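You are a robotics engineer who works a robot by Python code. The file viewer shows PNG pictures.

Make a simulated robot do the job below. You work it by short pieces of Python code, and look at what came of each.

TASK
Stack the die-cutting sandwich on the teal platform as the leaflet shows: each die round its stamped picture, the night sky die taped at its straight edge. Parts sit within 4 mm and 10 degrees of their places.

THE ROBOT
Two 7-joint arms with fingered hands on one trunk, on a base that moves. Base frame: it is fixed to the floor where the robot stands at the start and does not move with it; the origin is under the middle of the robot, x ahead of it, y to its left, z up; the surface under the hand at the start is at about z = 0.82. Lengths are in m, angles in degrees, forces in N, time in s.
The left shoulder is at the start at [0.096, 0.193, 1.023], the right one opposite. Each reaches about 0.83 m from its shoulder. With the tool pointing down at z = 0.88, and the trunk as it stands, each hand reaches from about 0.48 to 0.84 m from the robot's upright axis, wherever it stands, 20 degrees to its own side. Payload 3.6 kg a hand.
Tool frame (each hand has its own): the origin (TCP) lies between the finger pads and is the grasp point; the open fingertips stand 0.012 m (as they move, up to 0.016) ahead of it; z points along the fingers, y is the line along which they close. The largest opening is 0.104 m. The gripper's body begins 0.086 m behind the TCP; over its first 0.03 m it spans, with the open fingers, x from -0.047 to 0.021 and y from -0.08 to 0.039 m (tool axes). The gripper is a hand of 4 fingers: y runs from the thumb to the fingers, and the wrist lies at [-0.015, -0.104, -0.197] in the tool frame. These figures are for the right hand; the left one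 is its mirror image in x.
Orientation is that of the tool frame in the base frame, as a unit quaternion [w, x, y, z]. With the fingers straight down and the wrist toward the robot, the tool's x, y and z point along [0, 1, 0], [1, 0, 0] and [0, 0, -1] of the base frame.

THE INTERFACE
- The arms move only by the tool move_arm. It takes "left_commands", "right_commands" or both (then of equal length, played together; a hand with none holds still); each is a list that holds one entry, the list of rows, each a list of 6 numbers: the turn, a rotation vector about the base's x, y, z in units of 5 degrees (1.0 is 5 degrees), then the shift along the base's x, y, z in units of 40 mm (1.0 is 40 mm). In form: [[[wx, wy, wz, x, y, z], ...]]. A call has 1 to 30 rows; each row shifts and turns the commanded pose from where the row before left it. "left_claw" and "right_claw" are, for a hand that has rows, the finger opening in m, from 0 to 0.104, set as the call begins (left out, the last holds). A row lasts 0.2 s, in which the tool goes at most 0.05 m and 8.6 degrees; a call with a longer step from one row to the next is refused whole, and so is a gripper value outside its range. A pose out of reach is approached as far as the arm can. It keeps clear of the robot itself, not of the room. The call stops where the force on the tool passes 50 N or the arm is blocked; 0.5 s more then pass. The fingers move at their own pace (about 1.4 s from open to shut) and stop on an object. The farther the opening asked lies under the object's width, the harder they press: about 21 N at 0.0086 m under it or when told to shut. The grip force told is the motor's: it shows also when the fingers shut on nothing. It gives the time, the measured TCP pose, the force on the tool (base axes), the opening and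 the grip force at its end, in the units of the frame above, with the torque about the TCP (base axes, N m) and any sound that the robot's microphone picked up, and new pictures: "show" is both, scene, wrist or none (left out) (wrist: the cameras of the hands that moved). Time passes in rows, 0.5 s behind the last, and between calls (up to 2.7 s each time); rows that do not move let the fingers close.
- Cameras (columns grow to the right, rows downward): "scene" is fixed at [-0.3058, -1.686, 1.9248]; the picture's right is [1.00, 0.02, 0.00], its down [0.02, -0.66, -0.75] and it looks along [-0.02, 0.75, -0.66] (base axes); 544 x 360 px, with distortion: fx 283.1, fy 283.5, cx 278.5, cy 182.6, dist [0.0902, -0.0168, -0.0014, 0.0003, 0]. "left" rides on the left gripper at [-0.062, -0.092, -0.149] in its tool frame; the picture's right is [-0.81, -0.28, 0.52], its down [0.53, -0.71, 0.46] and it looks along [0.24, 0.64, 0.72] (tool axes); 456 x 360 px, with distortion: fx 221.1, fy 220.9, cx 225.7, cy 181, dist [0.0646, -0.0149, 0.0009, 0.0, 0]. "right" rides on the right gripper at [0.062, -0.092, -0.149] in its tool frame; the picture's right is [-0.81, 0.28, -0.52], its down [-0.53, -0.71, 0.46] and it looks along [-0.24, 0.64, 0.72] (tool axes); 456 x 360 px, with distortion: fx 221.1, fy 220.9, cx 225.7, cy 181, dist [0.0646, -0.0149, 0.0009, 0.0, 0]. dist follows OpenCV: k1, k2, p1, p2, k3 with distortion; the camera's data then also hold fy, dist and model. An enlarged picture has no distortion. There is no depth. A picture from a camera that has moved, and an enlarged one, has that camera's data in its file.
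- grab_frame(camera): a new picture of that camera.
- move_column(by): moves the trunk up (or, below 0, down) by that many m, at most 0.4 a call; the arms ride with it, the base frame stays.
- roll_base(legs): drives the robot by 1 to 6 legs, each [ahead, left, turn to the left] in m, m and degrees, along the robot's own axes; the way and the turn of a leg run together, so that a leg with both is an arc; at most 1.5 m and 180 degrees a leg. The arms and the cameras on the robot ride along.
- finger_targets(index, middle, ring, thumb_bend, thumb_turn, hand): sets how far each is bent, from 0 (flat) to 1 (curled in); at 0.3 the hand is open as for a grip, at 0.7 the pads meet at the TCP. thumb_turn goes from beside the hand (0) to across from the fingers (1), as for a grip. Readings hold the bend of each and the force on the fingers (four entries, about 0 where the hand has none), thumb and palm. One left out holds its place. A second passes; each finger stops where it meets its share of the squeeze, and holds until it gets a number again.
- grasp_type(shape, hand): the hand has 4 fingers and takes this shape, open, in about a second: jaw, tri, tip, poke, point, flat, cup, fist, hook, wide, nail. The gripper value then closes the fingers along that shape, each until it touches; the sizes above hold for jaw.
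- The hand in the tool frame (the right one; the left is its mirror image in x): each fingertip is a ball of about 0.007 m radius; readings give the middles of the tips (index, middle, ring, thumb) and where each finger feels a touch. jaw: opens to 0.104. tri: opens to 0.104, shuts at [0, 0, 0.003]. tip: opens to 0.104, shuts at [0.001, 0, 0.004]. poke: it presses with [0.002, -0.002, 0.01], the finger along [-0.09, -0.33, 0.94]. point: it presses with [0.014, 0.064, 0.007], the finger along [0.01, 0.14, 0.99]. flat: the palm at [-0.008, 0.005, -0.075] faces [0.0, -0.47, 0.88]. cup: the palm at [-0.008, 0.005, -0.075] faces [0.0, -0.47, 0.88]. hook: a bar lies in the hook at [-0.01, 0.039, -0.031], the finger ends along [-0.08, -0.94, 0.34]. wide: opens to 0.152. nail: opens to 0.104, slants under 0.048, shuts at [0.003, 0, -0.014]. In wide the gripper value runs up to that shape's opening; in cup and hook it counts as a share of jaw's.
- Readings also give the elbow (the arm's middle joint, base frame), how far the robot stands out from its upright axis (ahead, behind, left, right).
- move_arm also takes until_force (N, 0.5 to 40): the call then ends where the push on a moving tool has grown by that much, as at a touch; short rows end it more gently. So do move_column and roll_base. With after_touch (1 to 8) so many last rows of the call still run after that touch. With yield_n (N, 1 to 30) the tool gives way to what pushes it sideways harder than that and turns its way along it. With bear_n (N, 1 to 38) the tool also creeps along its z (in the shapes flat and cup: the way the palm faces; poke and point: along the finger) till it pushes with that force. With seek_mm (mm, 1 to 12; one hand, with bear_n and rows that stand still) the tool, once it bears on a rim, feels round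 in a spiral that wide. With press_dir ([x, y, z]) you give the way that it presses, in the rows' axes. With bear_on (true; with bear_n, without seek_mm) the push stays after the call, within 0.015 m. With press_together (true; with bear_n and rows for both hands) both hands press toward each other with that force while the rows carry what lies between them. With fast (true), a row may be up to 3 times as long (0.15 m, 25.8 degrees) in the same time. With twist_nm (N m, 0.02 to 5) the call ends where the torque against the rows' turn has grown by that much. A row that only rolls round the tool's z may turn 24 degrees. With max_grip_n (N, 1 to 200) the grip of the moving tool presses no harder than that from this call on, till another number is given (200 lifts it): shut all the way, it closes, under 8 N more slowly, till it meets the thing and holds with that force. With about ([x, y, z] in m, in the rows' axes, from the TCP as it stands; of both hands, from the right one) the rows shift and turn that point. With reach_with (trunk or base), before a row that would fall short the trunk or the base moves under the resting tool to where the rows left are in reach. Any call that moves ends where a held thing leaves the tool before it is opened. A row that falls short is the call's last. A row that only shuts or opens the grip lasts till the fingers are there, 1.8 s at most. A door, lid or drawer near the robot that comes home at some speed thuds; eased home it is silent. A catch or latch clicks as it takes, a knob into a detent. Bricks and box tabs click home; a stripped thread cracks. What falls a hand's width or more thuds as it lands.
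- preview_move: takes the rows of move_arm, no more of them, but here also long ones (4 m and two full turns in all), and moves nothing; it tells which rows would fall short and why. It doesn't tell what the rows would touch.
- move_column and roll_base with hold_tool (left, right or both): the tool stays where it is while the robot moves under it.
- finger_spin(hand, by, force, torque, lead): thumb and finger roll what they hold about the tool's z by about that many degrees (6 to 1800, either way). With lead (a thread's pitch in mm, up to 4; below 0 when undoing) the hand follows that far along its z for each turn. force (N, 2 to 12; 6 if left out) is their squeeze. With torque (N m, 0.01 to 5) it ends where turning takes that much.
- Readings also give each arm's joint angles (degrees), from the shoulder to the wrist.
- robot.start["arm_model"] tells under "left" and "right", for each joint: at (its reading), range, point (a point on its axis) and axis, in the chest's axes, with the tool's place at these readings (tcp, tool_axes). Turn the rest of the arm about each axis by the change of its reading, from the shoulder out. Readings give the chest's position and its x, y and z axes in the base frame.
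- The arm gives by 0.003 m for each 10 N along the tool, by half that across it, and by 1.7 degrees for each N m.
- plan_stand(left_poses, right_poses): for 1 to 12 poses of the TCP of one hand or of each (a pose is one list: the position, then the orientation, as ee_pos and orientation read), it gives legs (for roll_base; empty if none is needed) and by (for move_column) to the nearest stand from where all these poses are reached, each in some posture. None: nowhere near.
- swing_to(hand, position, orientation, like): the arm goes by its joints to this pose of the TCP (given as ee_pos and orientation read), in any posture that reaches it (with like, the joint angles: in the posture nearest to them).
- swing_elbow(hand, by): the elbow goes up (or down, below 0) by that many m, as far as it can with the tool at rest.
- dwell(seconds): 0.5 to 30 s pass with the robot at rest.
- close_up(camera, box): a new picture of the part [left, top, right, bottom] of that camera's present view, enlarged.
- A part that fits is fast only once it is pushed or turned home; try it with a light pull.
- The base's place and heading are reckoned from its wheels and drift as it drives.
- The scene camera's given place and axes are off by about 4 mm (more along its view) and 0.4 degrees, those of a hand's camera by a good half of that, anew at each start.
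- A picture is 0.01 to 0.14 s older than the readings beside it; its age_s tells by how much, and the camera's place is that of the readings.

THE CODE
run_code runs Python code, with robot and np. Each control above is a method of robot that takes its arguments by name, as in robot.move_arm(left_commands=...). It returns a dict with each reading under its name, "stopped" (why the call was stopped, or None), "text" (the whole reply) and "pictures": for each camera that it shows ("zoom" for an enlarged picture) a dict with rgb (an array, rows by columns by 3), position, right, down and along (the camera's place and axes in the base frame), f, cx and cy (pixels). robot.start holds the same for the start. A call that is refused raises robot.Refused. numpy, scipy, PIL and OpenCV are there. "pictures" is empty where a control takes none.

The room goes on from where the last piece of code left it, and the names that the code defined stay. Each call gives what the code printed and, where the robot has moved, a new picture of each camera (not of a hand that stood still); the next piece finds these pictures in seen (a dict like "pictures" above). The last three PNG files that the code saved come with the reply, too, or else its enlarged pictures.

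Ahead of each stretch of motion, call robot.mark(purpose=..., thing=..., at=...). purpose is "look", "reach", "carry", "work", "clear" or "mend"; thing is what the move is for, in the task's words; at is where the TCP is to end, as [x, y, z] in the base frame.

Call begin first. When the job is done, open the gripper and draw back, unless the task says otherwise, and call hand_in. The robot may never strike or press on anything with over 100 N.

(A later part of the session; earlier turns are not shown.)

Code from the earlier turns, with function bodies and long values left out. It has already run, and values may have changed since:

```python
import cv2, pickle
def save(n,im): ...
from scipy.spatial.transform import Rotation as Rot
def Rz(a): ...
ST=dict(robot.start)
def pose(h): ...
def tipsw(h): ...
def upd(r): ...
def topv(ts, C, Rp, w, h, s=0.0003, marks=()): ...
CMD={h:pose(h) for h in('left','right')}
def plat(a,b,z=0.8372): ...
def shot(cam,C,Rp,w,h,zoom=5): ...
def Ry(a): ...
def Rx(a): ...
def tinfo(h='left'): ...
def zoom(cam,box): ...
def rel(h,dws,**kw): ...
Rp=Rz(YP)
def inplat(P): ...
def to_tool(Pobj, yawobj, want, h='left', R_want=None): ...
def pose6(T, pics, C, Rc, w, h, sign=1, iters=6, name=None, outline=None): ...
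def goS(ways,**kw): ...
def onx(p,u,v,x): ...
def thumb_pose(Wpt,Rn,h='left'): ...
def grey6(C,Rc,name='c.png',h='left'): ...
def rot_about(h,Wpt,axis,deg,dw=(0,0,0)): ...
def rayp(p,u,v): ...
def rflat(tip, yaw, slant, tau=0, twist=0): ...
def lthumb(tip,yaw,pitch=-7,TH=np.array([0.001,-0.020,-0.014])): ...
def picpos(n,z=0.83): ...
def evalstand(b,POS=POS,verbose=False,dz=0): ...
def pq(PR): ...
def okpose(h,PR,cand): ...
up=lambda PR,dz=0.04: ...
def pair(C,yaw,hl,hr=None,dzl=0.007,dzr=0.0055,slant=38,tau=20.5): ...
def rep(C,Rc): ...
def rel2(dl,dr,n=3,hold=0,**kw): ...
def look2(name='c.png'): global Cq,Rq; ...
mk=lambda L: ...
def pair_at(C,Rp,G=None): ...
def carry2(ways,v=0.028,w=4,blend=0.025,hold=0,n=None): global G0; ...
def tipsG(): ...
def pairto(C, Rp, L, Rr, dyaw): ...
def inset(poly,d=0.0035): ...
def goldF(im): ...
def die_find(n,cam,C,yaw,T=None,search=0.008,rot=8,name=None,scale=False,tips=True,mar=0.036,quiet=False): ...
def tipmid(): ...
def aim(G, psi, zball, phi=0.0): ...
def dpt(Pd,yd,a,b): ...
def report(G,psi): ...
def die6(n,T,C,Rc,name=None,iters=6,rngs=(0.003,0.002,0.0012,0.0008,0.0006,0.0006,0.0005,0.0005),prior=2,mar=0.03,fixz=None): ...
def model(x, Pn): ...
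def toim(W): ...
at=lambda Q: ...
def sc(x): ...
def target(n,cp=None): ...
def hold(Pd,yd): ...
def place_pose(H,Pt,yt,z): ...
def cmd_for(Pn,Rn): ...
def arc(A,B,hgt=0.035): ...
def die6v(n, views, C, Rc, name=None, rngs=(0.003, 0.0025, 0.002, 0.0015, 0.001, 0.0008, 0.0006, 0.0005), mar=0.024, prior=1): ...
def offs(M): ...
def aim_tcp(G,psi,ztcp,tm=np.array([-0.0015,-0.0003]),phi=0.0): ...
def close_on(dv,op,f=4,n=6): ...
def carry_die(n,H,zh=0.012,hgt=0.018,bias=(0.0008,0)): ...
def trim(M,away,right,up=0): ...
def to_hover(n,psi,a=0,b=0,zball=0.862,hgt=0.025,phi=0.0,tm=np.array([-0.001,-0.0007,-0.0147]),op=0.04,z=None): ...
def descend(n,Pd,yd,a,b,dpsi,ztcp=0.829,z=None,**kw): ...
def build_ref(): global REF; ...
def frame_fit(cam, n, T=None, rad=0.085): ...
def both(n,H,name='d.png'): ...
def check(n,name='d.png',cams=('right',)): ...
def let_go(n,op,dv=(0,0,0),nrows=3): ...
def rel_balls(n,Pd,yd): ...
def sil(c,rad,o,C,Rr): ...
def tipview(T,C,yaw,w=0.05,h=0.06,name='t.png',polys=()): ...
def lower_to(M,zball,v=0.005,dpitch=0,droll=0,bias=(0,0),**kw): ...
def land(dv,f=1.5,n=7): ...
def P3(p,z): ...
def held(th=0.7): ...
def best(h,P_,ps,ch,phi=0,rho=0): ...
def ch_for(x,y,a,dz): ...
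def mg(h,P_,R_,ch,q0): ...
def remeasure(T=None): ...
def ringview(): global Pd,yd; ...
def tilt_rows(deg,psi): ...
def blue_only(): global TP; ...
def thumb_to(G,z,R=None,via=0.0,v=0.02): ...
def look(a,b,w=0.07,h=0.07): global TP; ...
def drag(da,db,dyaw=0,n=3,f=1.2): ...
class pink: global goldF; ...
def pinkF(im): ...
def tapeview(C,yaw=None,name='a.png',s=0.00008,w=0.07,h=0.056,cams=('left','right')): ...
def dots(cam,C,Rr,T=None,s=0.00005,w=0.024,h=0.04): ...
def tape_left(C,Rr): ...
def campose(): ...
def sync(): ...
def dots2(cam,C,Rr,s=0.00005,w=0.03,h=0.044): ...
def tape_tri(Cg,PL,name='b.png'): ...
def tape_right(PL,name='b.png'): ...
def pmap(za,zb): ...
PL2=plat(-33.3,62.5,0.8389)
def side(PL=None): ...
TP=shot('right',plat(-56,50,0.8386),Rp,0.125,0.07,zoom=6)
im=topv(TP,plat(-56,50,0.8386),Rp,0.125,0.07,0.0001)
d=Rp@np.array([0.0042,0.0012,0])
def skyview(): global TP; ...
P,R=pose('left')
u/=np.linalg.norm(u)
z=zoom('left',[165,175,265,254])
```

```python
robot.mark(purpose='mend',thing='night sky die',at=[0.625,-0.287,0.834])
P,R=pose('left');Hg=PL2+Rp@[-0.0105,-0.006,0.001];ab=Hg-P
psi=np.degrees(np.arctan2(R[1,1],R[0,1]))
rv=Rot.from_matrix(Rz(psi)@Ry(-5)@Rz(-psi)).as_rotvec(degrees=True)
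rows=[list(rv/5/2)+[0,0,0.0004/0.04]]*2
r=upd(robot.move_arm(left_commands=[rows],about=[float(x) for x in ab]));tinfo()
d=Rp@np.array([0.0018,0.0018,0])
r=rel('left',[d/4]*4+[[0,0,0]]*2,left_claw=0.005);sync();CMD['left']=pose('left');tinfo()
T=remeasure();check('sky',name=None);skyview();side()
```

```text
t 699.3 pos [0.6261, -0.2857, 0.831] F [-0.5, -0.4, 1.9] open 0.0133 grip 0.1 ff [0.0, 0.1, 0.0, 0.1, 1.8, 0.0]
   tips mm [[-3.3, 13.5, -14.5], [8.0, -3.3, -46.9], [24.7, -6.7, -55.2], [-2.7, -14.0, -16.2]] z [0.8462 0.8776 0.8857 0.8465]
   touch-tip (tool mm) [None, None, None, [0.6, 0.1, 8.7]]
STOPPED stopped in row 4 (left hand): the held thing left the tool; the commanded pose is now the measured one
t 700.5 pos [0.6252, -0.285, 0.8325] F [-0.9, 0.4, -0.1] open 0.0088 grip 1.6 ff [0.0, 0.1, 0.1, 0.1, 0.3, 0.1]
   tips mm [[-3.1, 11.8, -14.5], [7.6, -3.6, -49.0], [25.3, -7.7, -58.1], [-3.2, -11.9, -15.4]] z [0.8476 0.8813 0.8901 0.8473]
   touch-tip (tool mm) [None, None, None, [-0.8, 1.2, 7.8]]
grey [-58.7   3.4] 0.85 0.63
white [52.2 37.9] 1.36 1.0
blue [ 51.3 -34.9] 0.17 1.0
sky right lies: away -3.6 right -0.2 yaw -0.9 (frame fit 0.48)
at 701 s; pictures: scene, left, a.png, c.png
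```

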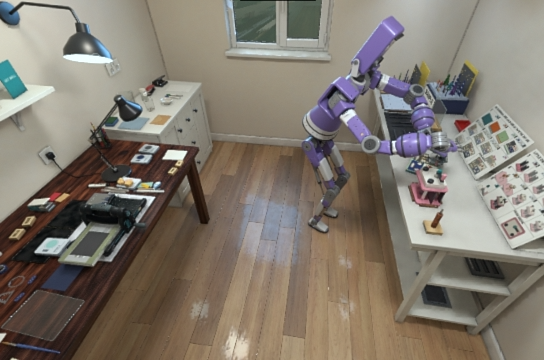

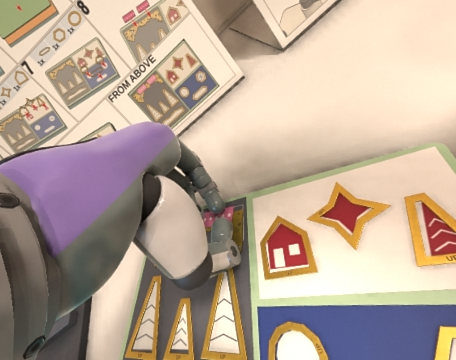

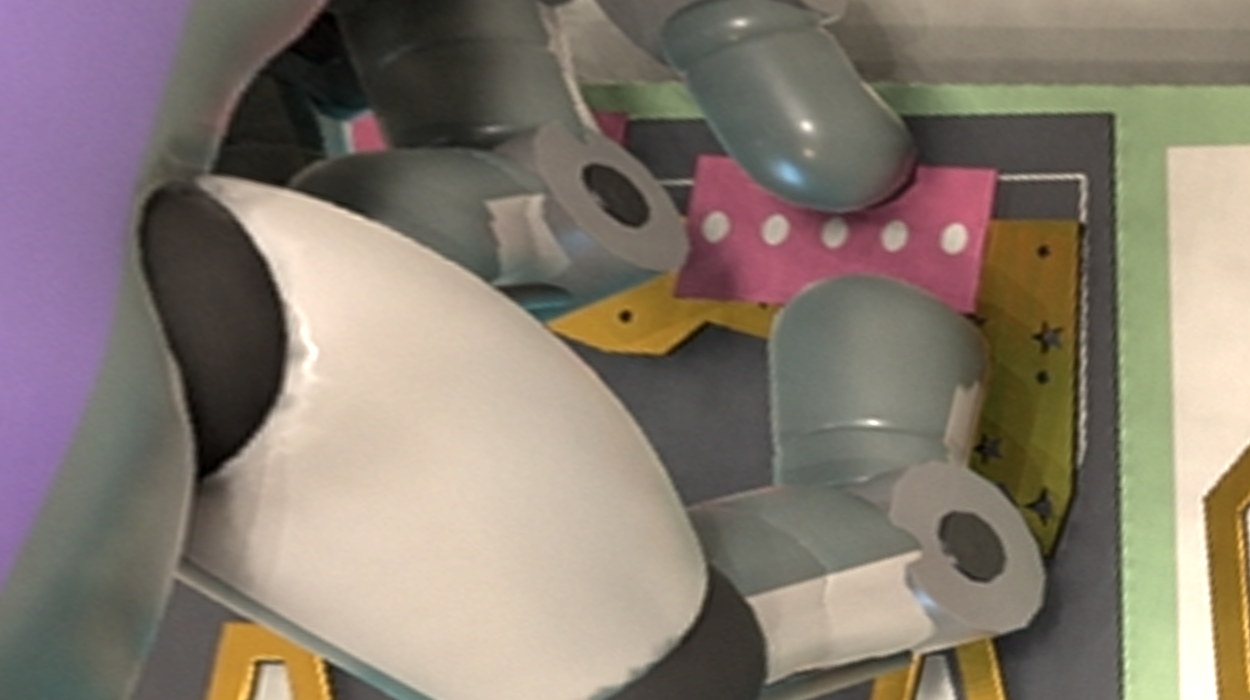

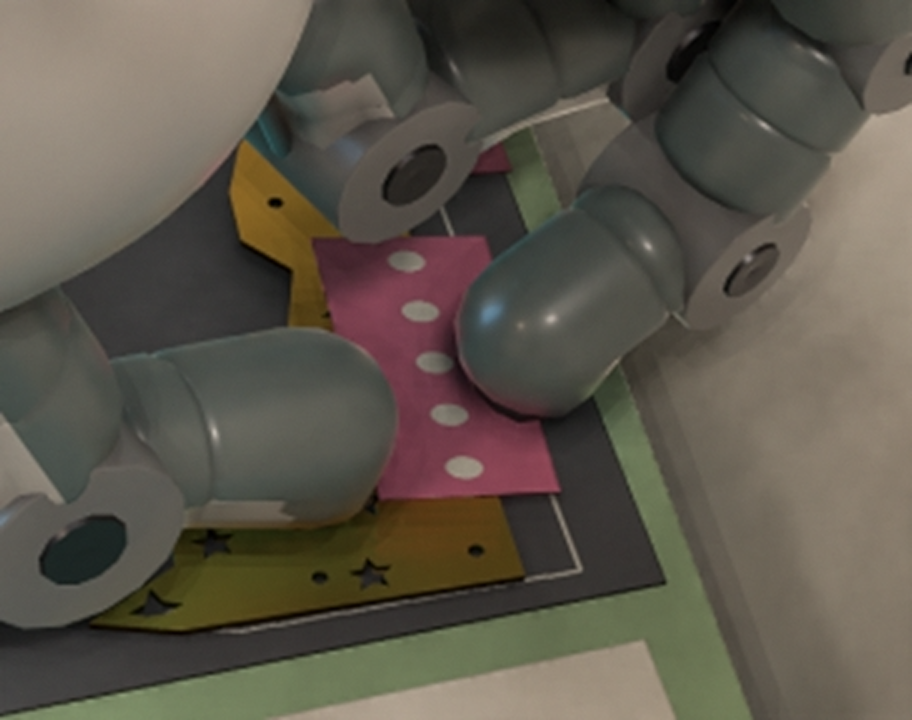

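```python
d=Rp@np.array([0.0026,0,0])
r=rel('left',[d/3]*3+[[0,0,0]]*2,left_claw=0.0045);sync();CMD['left']=pose('left');tinfo()
check('sky',name=None);skyview();side()
```

```text
t 702.0 pos [0.6277, -0.2868, 0.8332] F [-0.4, 1.0, 0.4] open 0.0077 grip 1.3 ff [0.1, 0.0, 0.1, 0.0, 0.1, 0.0]
   tips mm [[-2.5, 10.1, -13.0], [8.8, -3.5, -49.3], [25.1, -6.7, -57.1], [-2.4, -12.1, -15.8]] z [0.8467 0.8823 0.8899 0.8484]
   touch-tip (tool mm) [None, None, None, None]
sky right lies: away -3.1 right -0.4 yaw -0.8 (frame fit 0.46)
at 702 s; pictures: scene, a.png, c.png
```

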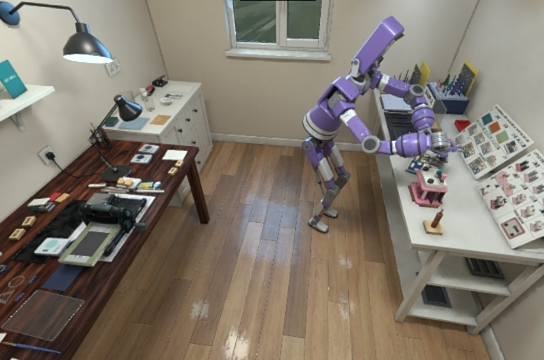

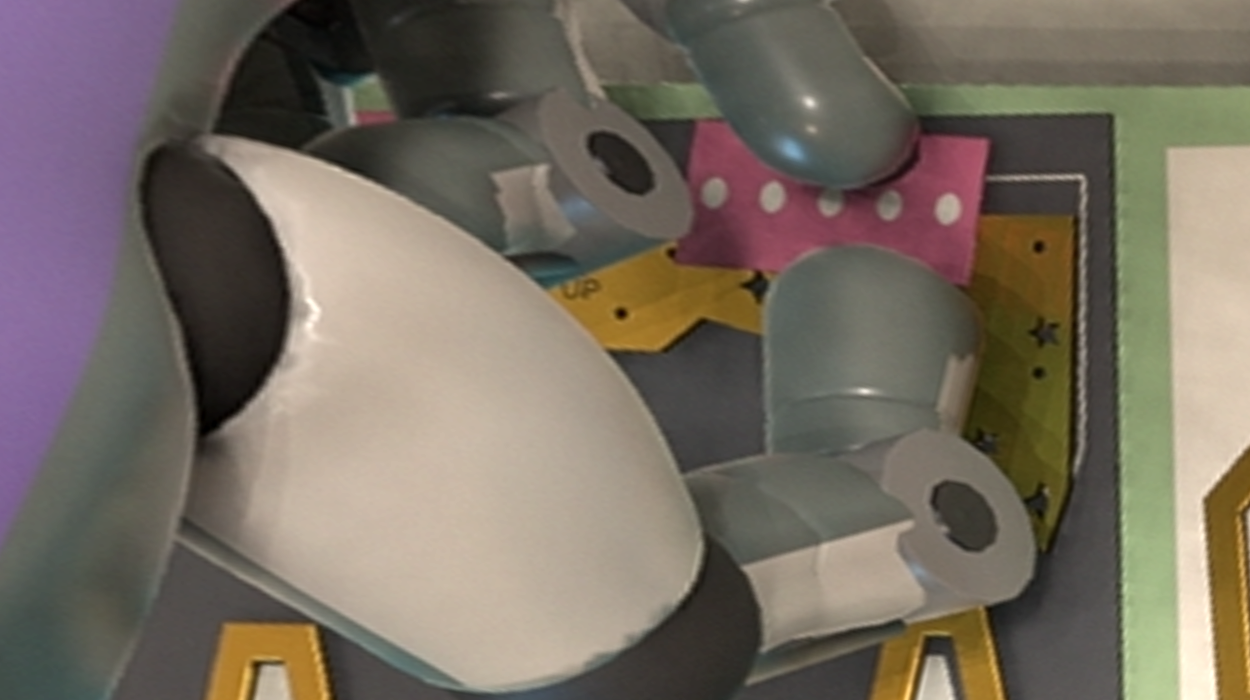

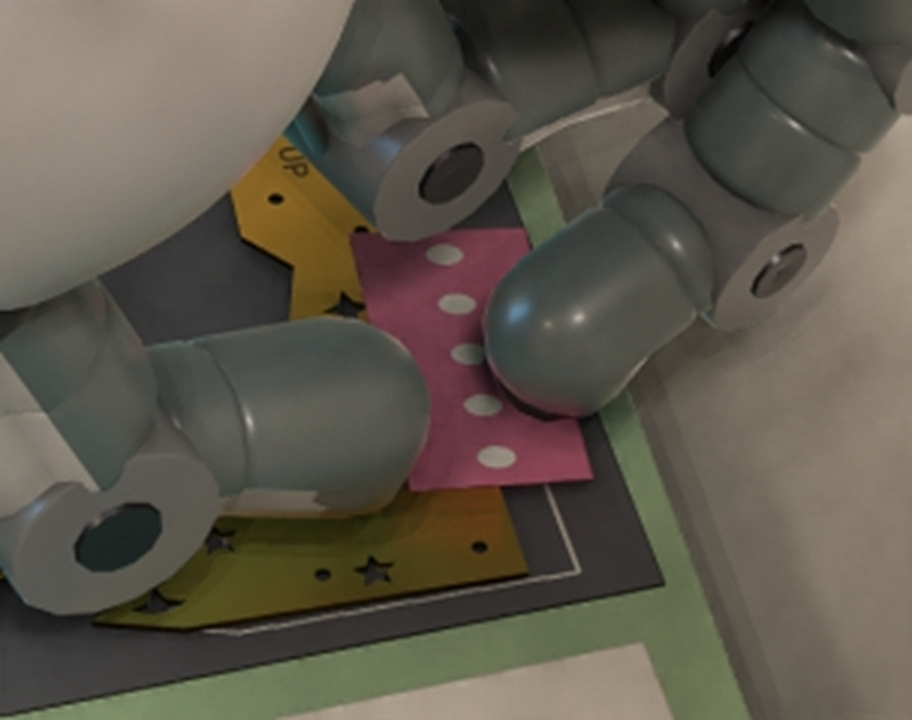

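```python
P,R=pose('left');ab=plat(-33.5,64.5,0.839)-P
d=Rp@np.array([-0.0040,-0.0003,0])
rows=[[0,0,3.2/5/4]+list(d/4/0.04)]*4+[[0.]*6]
r=upd(robot.move_arm(left_commands=[rows],about=[float(x) for x in ab]));print(r['stopped']);sync();CMD['left']=pose('left');tinfo()
check('sky',name=None);skyview();side()
```

```text
None
t 703.4 pos [0.6228, -0.2853, 0.832] F [-0.1, -0.2, 1.8] open 0.0079 grip 1.6 ff [0.2, 0.0, 0.0, 0.1, 1.5, 0.1]
   tips mm [[-3.4, 9.9, -14.4], [10.0, -3.1, -49.9], [25.6, -6.9, -57.9], [-3.4, -11.2, -16.2]] z [0.8469 0.8816 0.8894 0.8476]
   touch-tip (tool mm) [None, None, None, [0.7, -0.5, 8.6]]
sky right lies: away -3.8 right 0.4 yaw -1.4 (frame fit 0.42)
at 703 s; pictures: scene, left, a.png, c.png
```

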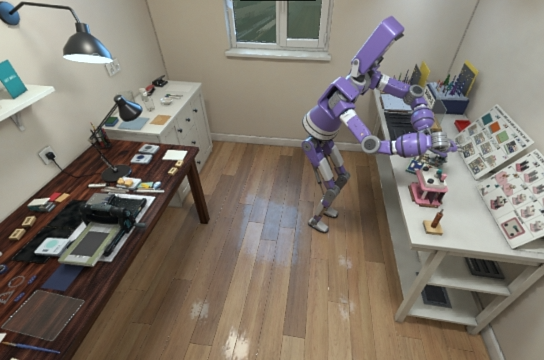

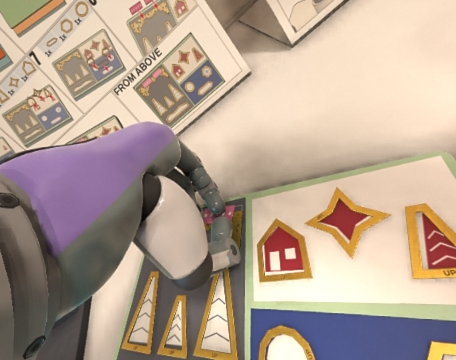

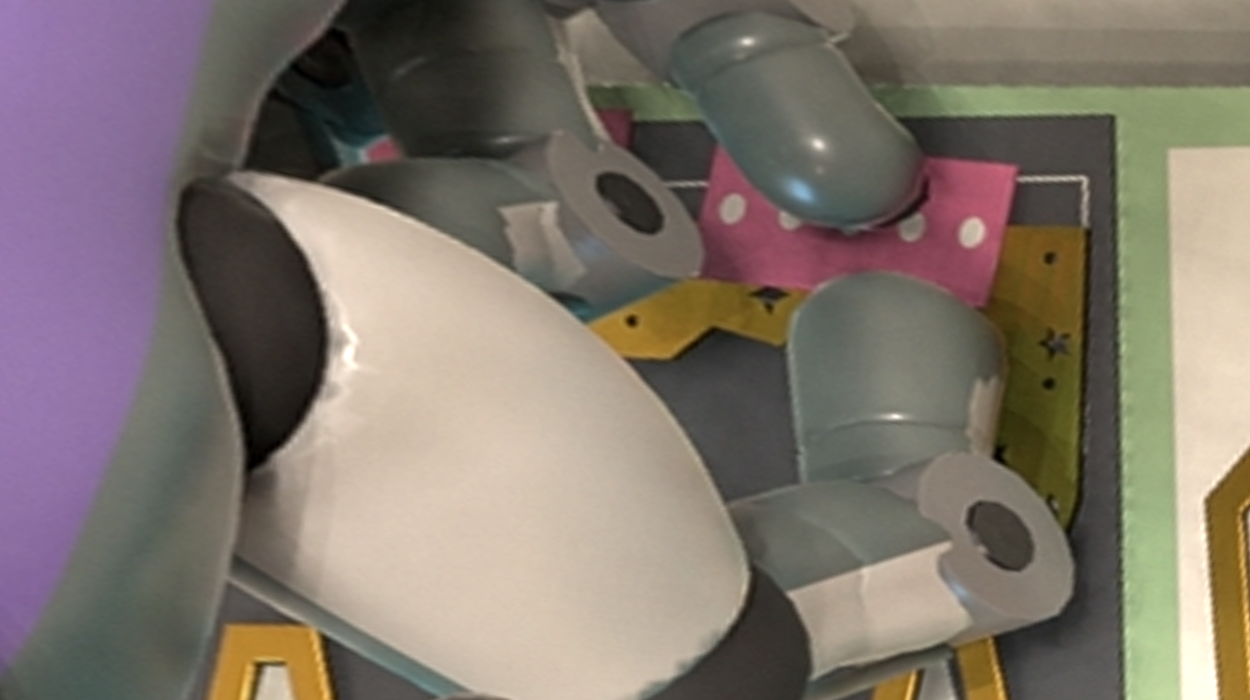

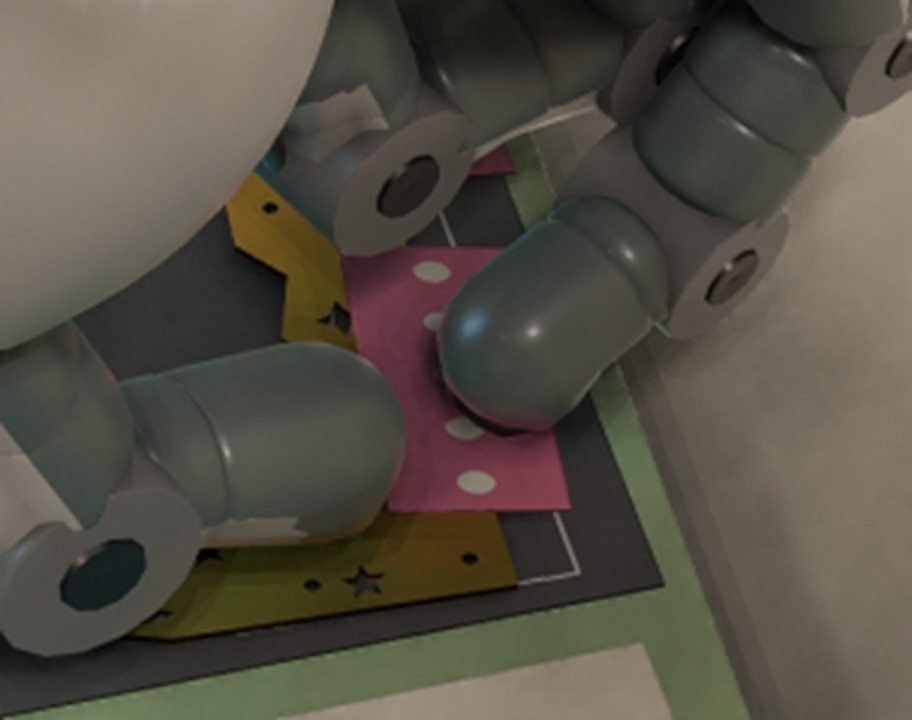

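```python
robot.mark(purpose='mend',thing='tape',at=[0.6228,-0.2853,0.832])
P,R=pose('left');ab=tipsw('left')[3]-[0,0,0.008]-P
psi=np.degrees(np.arctan2(R[1,1],R[0,1]))
rv=Rot.from_matrix(Rz(psi)@Ry(5)@Rz(-psi)).as_rotvec(degrees=True)
rows=[list(rv/5/2)+[0,0,0.0005/0.04]]*2+[[0.]*6]*4
r=upd(robot.move_arm(left_commands=[rows],about=[float(x) for x in ab],bear_n=6));print(r['stopped']);sync();CMD['left']=pose('left');tinfo()
check('sky',name=None);skyview();side()
```

```text
stopped in row 6 (left hand): the held thing left the tool; the commanded pose is now the measured one
t 705.0 pos [0.6248, -0.2856, 0.8316] F [0.1, 0.7, 2.9] open 0.0071 grip 1.1 ff [1.8, 0.0, 0.0, 0.0, 0.1, 0.0]
   tips mm [[-3.9, 9.3, -15.7], [10.0, -3.1, -49.9], [25.6, -6.9, -57.9], [-3.5, -12.2, -15.3]] z [0.847  0.8815 0.8895 0.8473]
   touch-tip (tool mm) [[-1.8, -2.4, 7.5], None, None, None]
sky right lies: away -3.5 right 0.6 yaw -1.7 (frame fit 0.43)
at 705 s; pictures: scene, left, a.png, c.png
```

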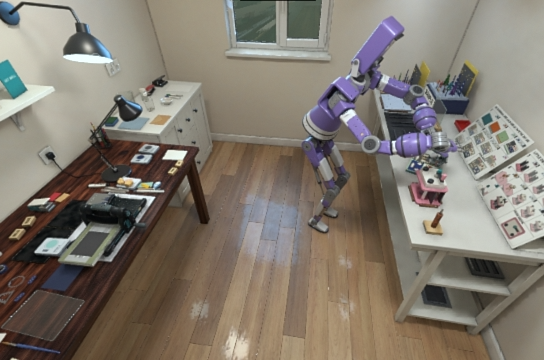

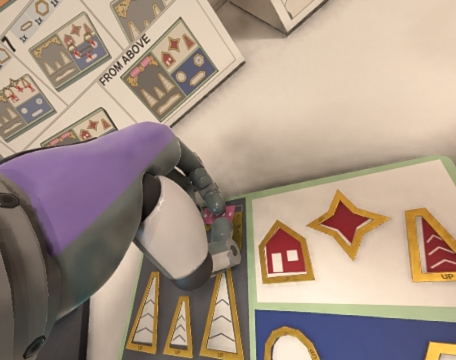

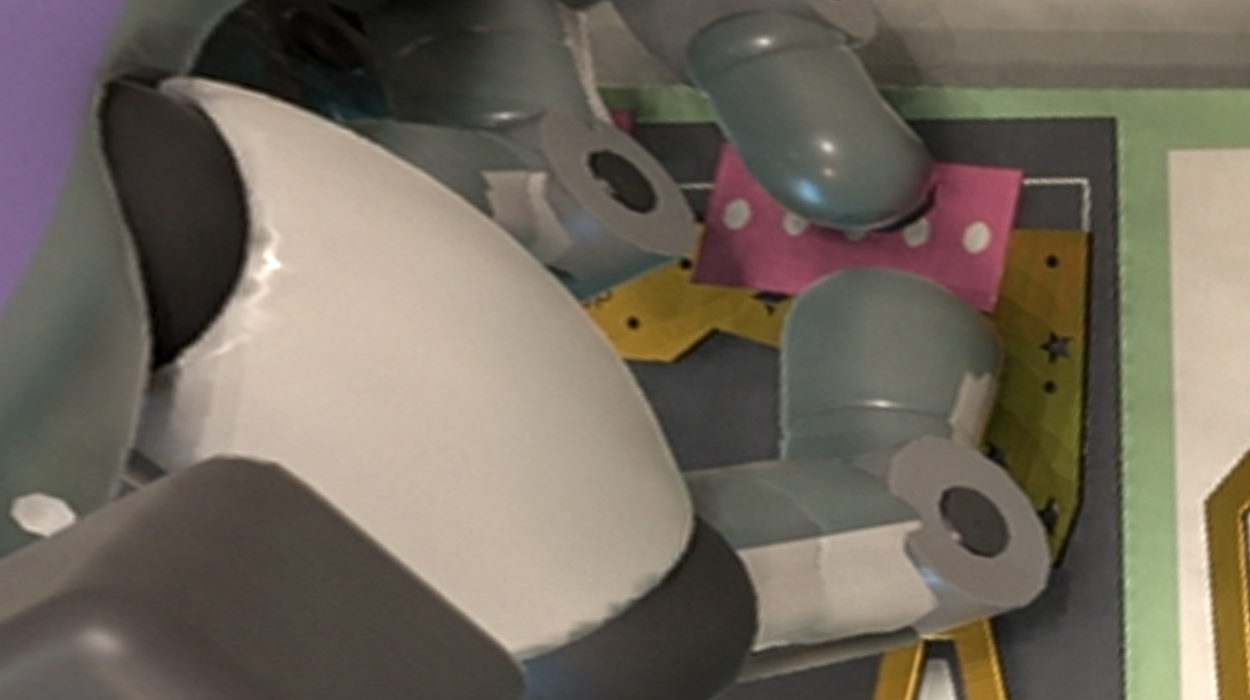

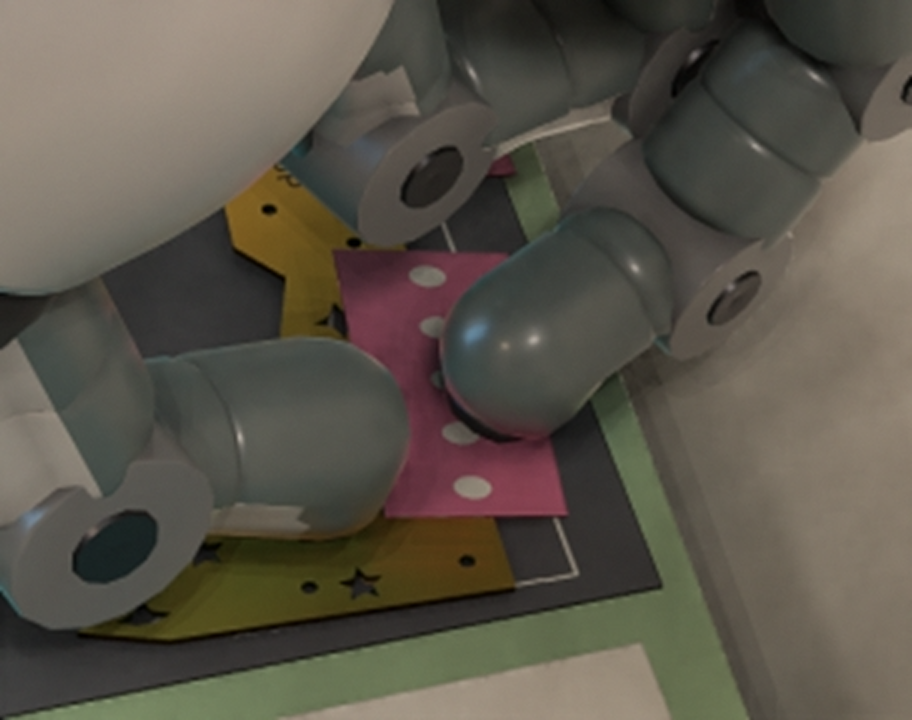

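```python
r=rel('left',[[0,0,0]]*4,bear_n=6);sync();tinfo()
if not r['stopped'] and ST['left_contact_force'][2]>4:
    r=rel('left',[[0,0,0]]*4,bear_n=6,left_claw=0.013);sync();tinfo()
CMD['left']=pose('left')
check('sky',name=None);skyview();side()
```

```text
STOPPED stopped in row 4 (left hand): the held thing left the tool; the commanded pose is now the measured one
t 706.3 pos [0.6249, -0.2858, 0.8316] F [0.2, 1.0, 1.8] open 0.0071 grip 1.6 ff [1.6, 0.1, 0.1, 0.0, 0.2, 0.0]
   tips mm [[-3.9, 9.3, -15.7], [10.0, -3.1, -49.9], [25.6, -6.9, -57.9], [-3.5, -12.2, -15.3]] z [0.847  0.8815 0.8895 0.8473]
   touch-tip (tool mm) [[-0.2, -2.4, 7.7], None, None, None]
sky right lies: away -3.4 right 0.5 yaw -1.8 (frame fit 0.44)
at 707 s; pictures: scene, a.png, c.png
```

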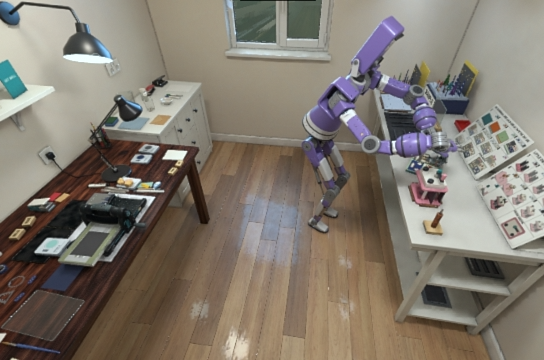

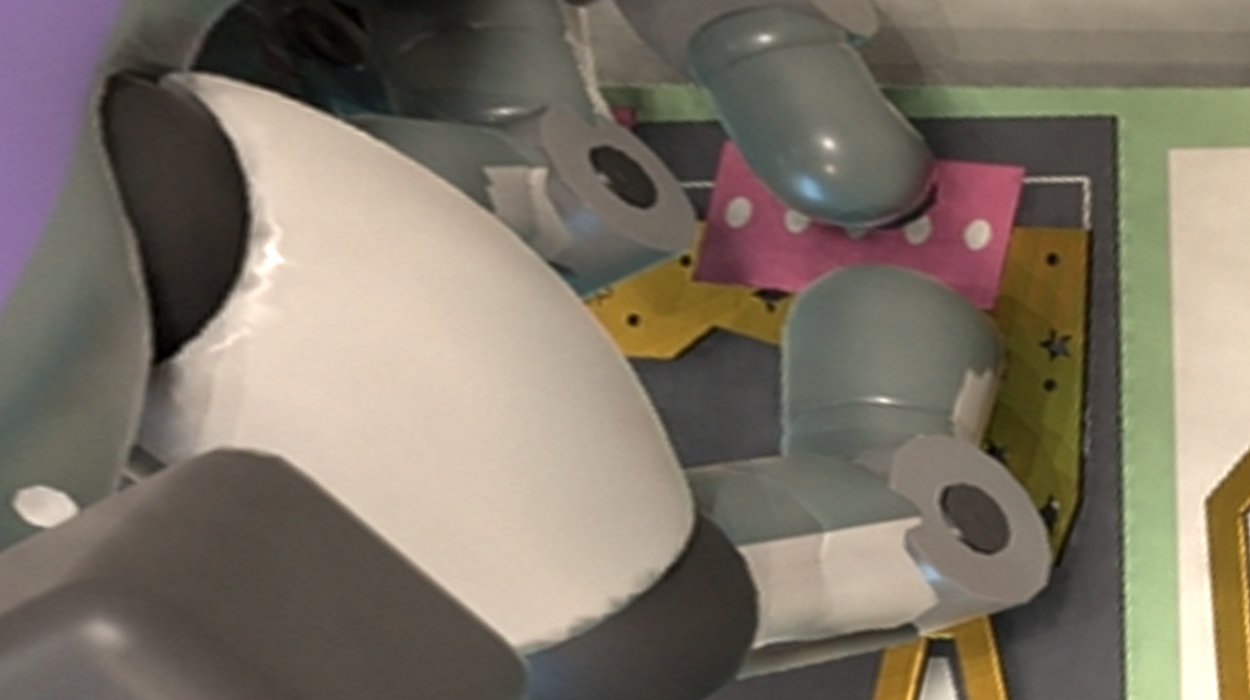

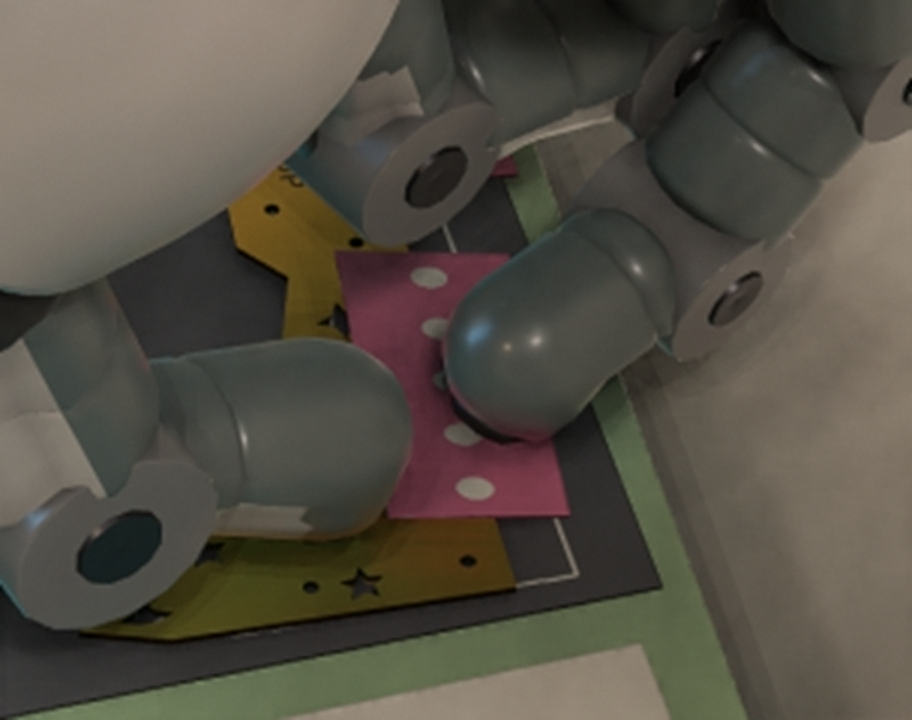

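```python
r=rel('left',[[0,0,-0.0016],[0,0,0]]);sync();tinfo()
if ST['left_contact_force'][2]>3.5:
    r=rel('left',[[0,0,0]]*4,bear_n=6,left_claw=0.013);sync();tinfo()
CMD['left']=pose('left')
check('sky',name=None);skyview();side()
```

```text
t 707.1 pos [0.6253, -0.2861, 0.8312] F [-0.6, 0.1, 6.0] open 0.0075 grip 0.8 ff [3.6, 0.0, 0.0, 0.0, 2.2, 0.0]
   tips mm [[-3.9, 9.3, -15.7], [10.0, -3.1, -49.9], [25.6, -6.9, -57.9], [-3.4, -11.2, -15.9]] z [0.8466 0.8811 0.8891 0.8475]
   touch-tip (tool mm) [[-1.3, -1.4, 7.1], None, None, [2.7, 5.0, 7.3]]
t 708.5 pos [0.6241, -0.2869, 0.8317] F [-1.1, -1.2, 7.1] open 0.014 grip 0.1 ff [4.0, 0.0, 0.0, 0.0, 2.4, 0.0]
   tips mm [[-3.1, 13.7, -13.9], [9.6, -3.1, -47.9], [25.0, -6.9, -53.8], [-1.4, -14.9, -15.1]] z [0.8452 0.8796 0.8855 0.8473]
   touch-tip (tool mm) [[-2.4, -0.1, 6.8], None, None, [2.6, 5.7, 8.5]]
sky right lies: away -5.1 right 1.3 yaw -2.1 (frame fit 0.45)
at 709 s; pictures: scene, left, a.png, c.png
```

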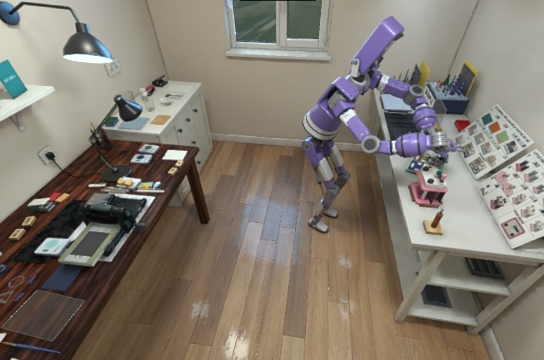

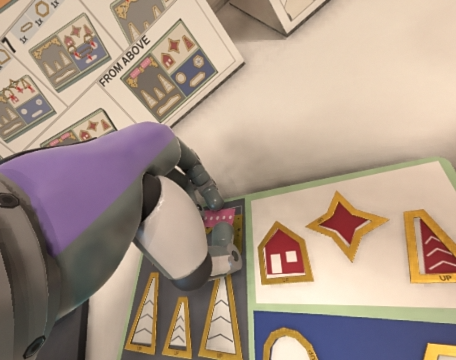

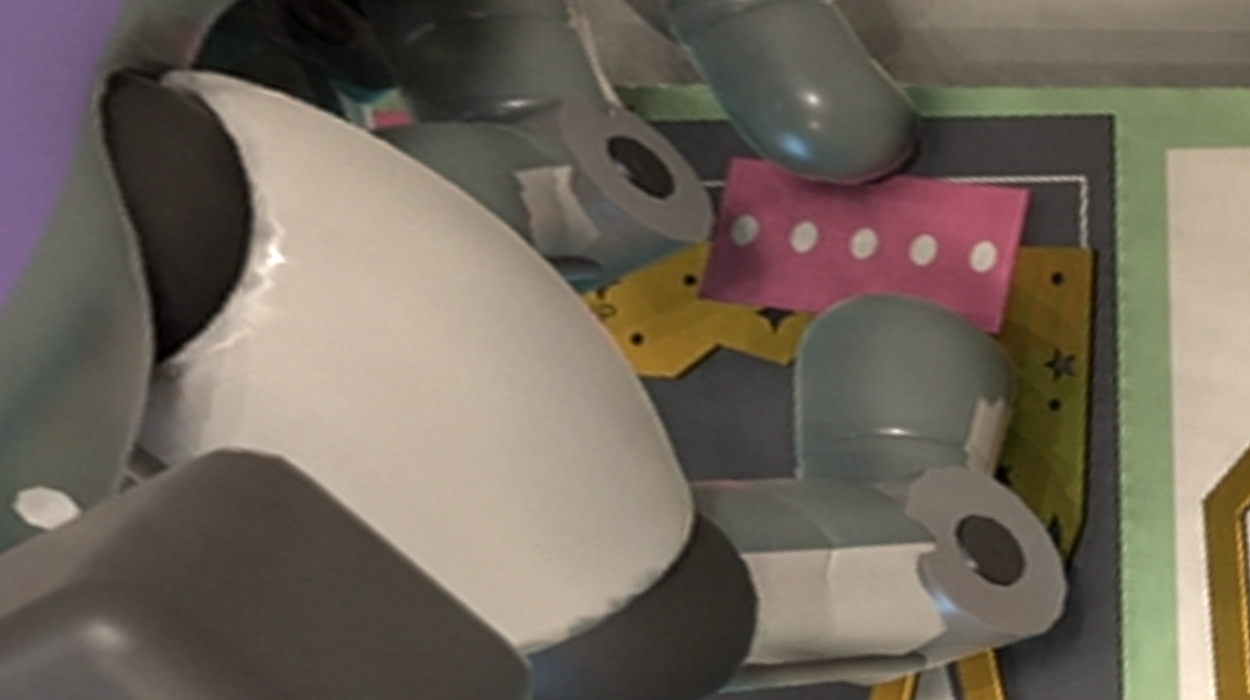

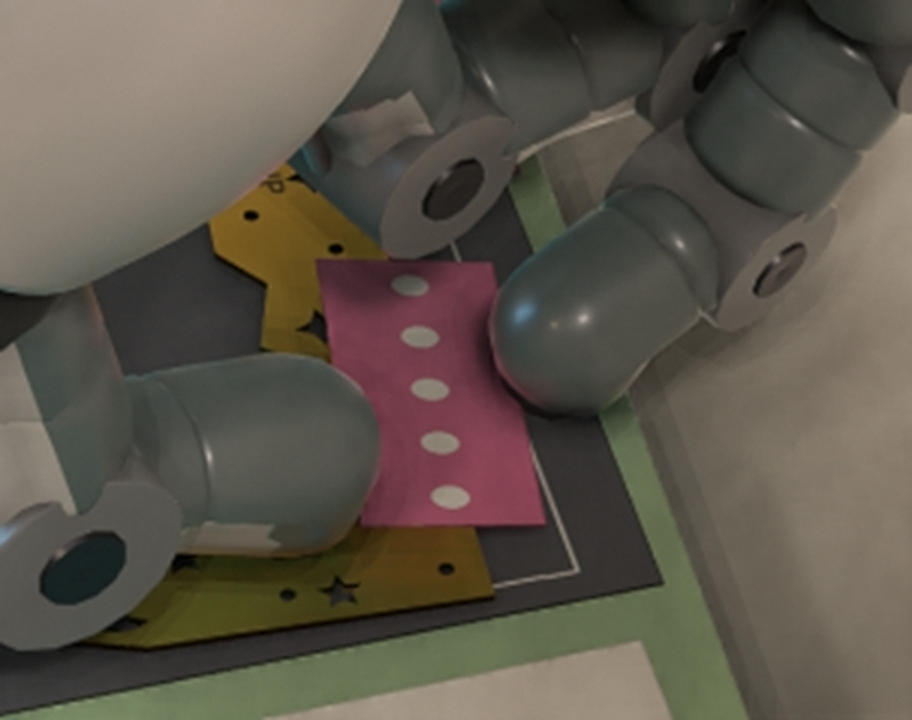

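```python
robot.mark(purpose='mend',thing='night sky die',at=[0.629,-0.289,0.833])
P,R=pose('left');ab=tipsw('left')[3]-[0,0,0.008]-P
psi=np.degrees(np.arctan2(R[1,1],R[0,1]));print(psi,np.degrees(np.arcsin(-R[2,1])))
rv=Rot.from_matrix(Rz(psi)@Ry(-6)@Rz(-psi)).as_rotvec(degrees=True)
rows=[list(rv/5/3)+[0,0,0.0002/0.04]]*3+[[0.]*6]*2
r=upd(robot.move_arm(left_commands=[rows],about=[float(x) for x in ab],bear_n=2));print(r['stopped']);sync();CMD['left']=pose('left');tinfo()
TH=np.array([-0.0026,-0.0148,-0.0152])
if ST['left_finger forces'][0]<0.4:
    drag(-1.0,4.0,1.5,n=4,f=2);sync()
T=remeasure();check('sky',name=None);skyview();side()
```

```text
-10.670242588249083 1.817465502048332
None
t 710.1 pos [0.6249, -0.2864, 0.8345] F [-0.1, -0.3, 2.9] open 0.014 grip 0.1 ff [0.0, 0.1, 0.1, 0.0, 2.4, 0.1]
   tips mm [[-3.2, 12.9, -12.6], [9.6, -3.1, -47.9], [25.0, -6.9, -53.8], [-3.2, -14.7, -14.7]] z [0.848  0.882  0.8875 0.8481]
   touch-tip (tool mm) [None, None, None, [2.1, -1.1, 7.7]]
t 711.9 pos [0.6309, -0.2859, 0.832] F [0.2, 0.0, 3.6] open 0.0135 grip 0.1 ff [0.0, 0.1, 0.0, 0.0, 2.9, 0.0]
   tips mm [[-3.2, 12.9, -12.6], [9.6, -3.1, -47.9], [25.0, -6.9, -53.8], [-2.3, -14.0, -15.4]] z [0.8455 0.8795 0.885  0.8464]
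   touch-tip (tool mm) [None, None, None, [-0.1, -1.4, 7.6]]
grey [-59.    3.3] 0.86 0.58
white [52.1 37.8] 1.36 1.0
blue [ 51.2 -35.1] 0.17 1.0
sky right lies: away -2.9 right -0.9 yaw -1.1 (frame fit 0.43)
at 712 s; pictures: scene, left, a.png, c.png
```

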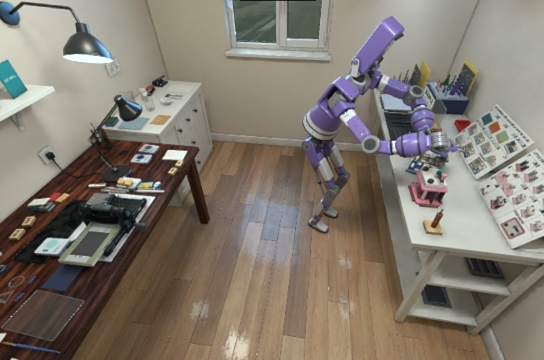

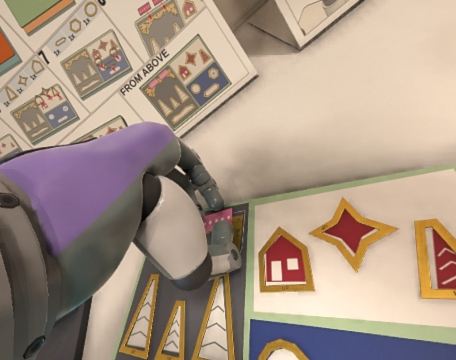

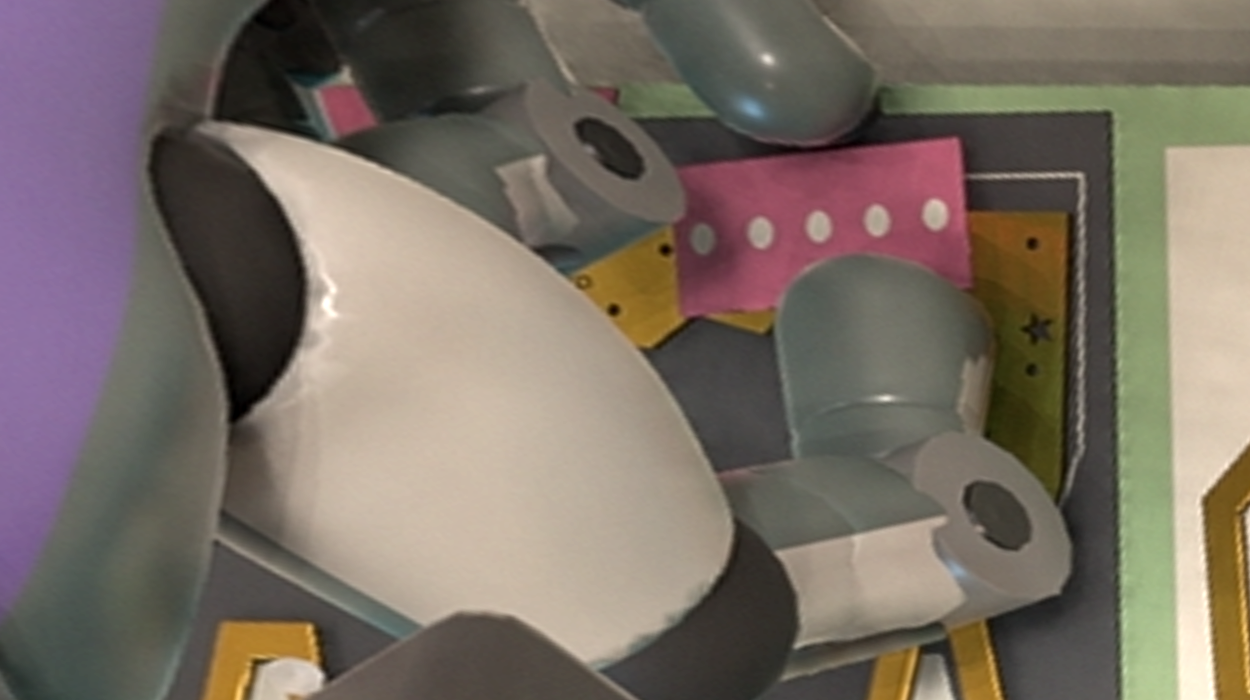

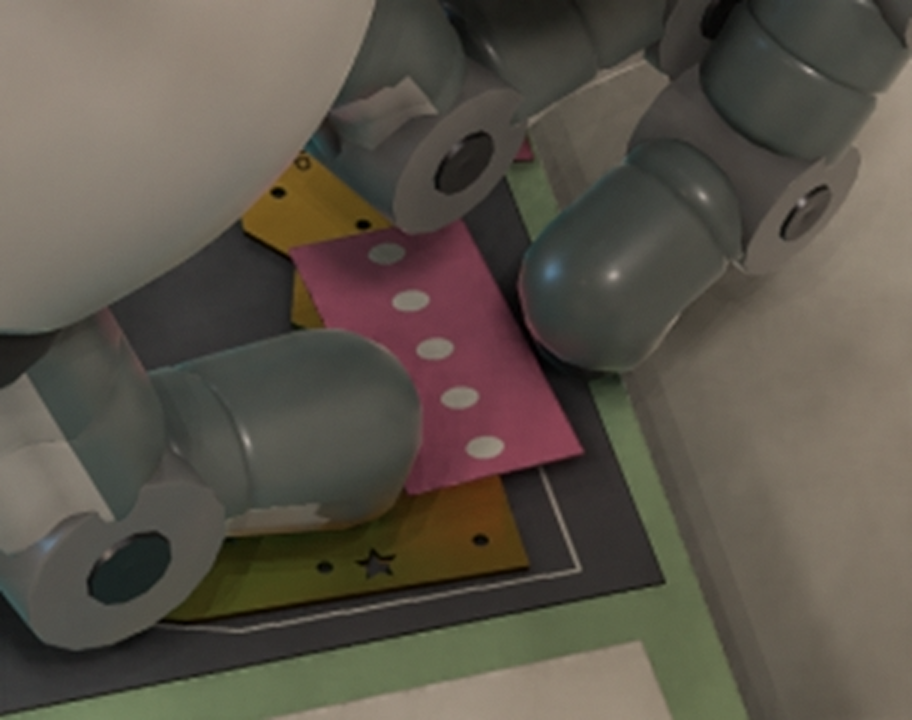

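```python
robot.mark(purpose='mend',thing='tape',at=[0.63,-0.286,0.837])
r=rel('left',[[0,0,0.0022],[0,0,0.0022]]+[[0,0,0]]*3);sync();CMD['left']=pose('left');tinfo()
check('sky',name=None);skyview();side()
```

```text
t 713.0 pos [0.6296, -0.287, 0.8366] F [0.4, 0.5, -0.3] open 0.0137 grip 0.1 ff [0.0, 0.0, 0.0, 0.0, 0.1, 0.0]
   tips mm [[-3.2, 12.9, -12.6], [9.6, -3.1, -47.9], [25.0, -6.9, -53.8], [-3.8, -13.5, -14.9]] z [0.8501 0.8841 0.8895 0.8506]
   touch-tip (tool mm) [None, None, None, None]
sky right lies: away -3.5 right -0.3 yaw -1.4 (frame fit 0.43)
at 713 s; pictures: scene, left, a.png, c.png
```

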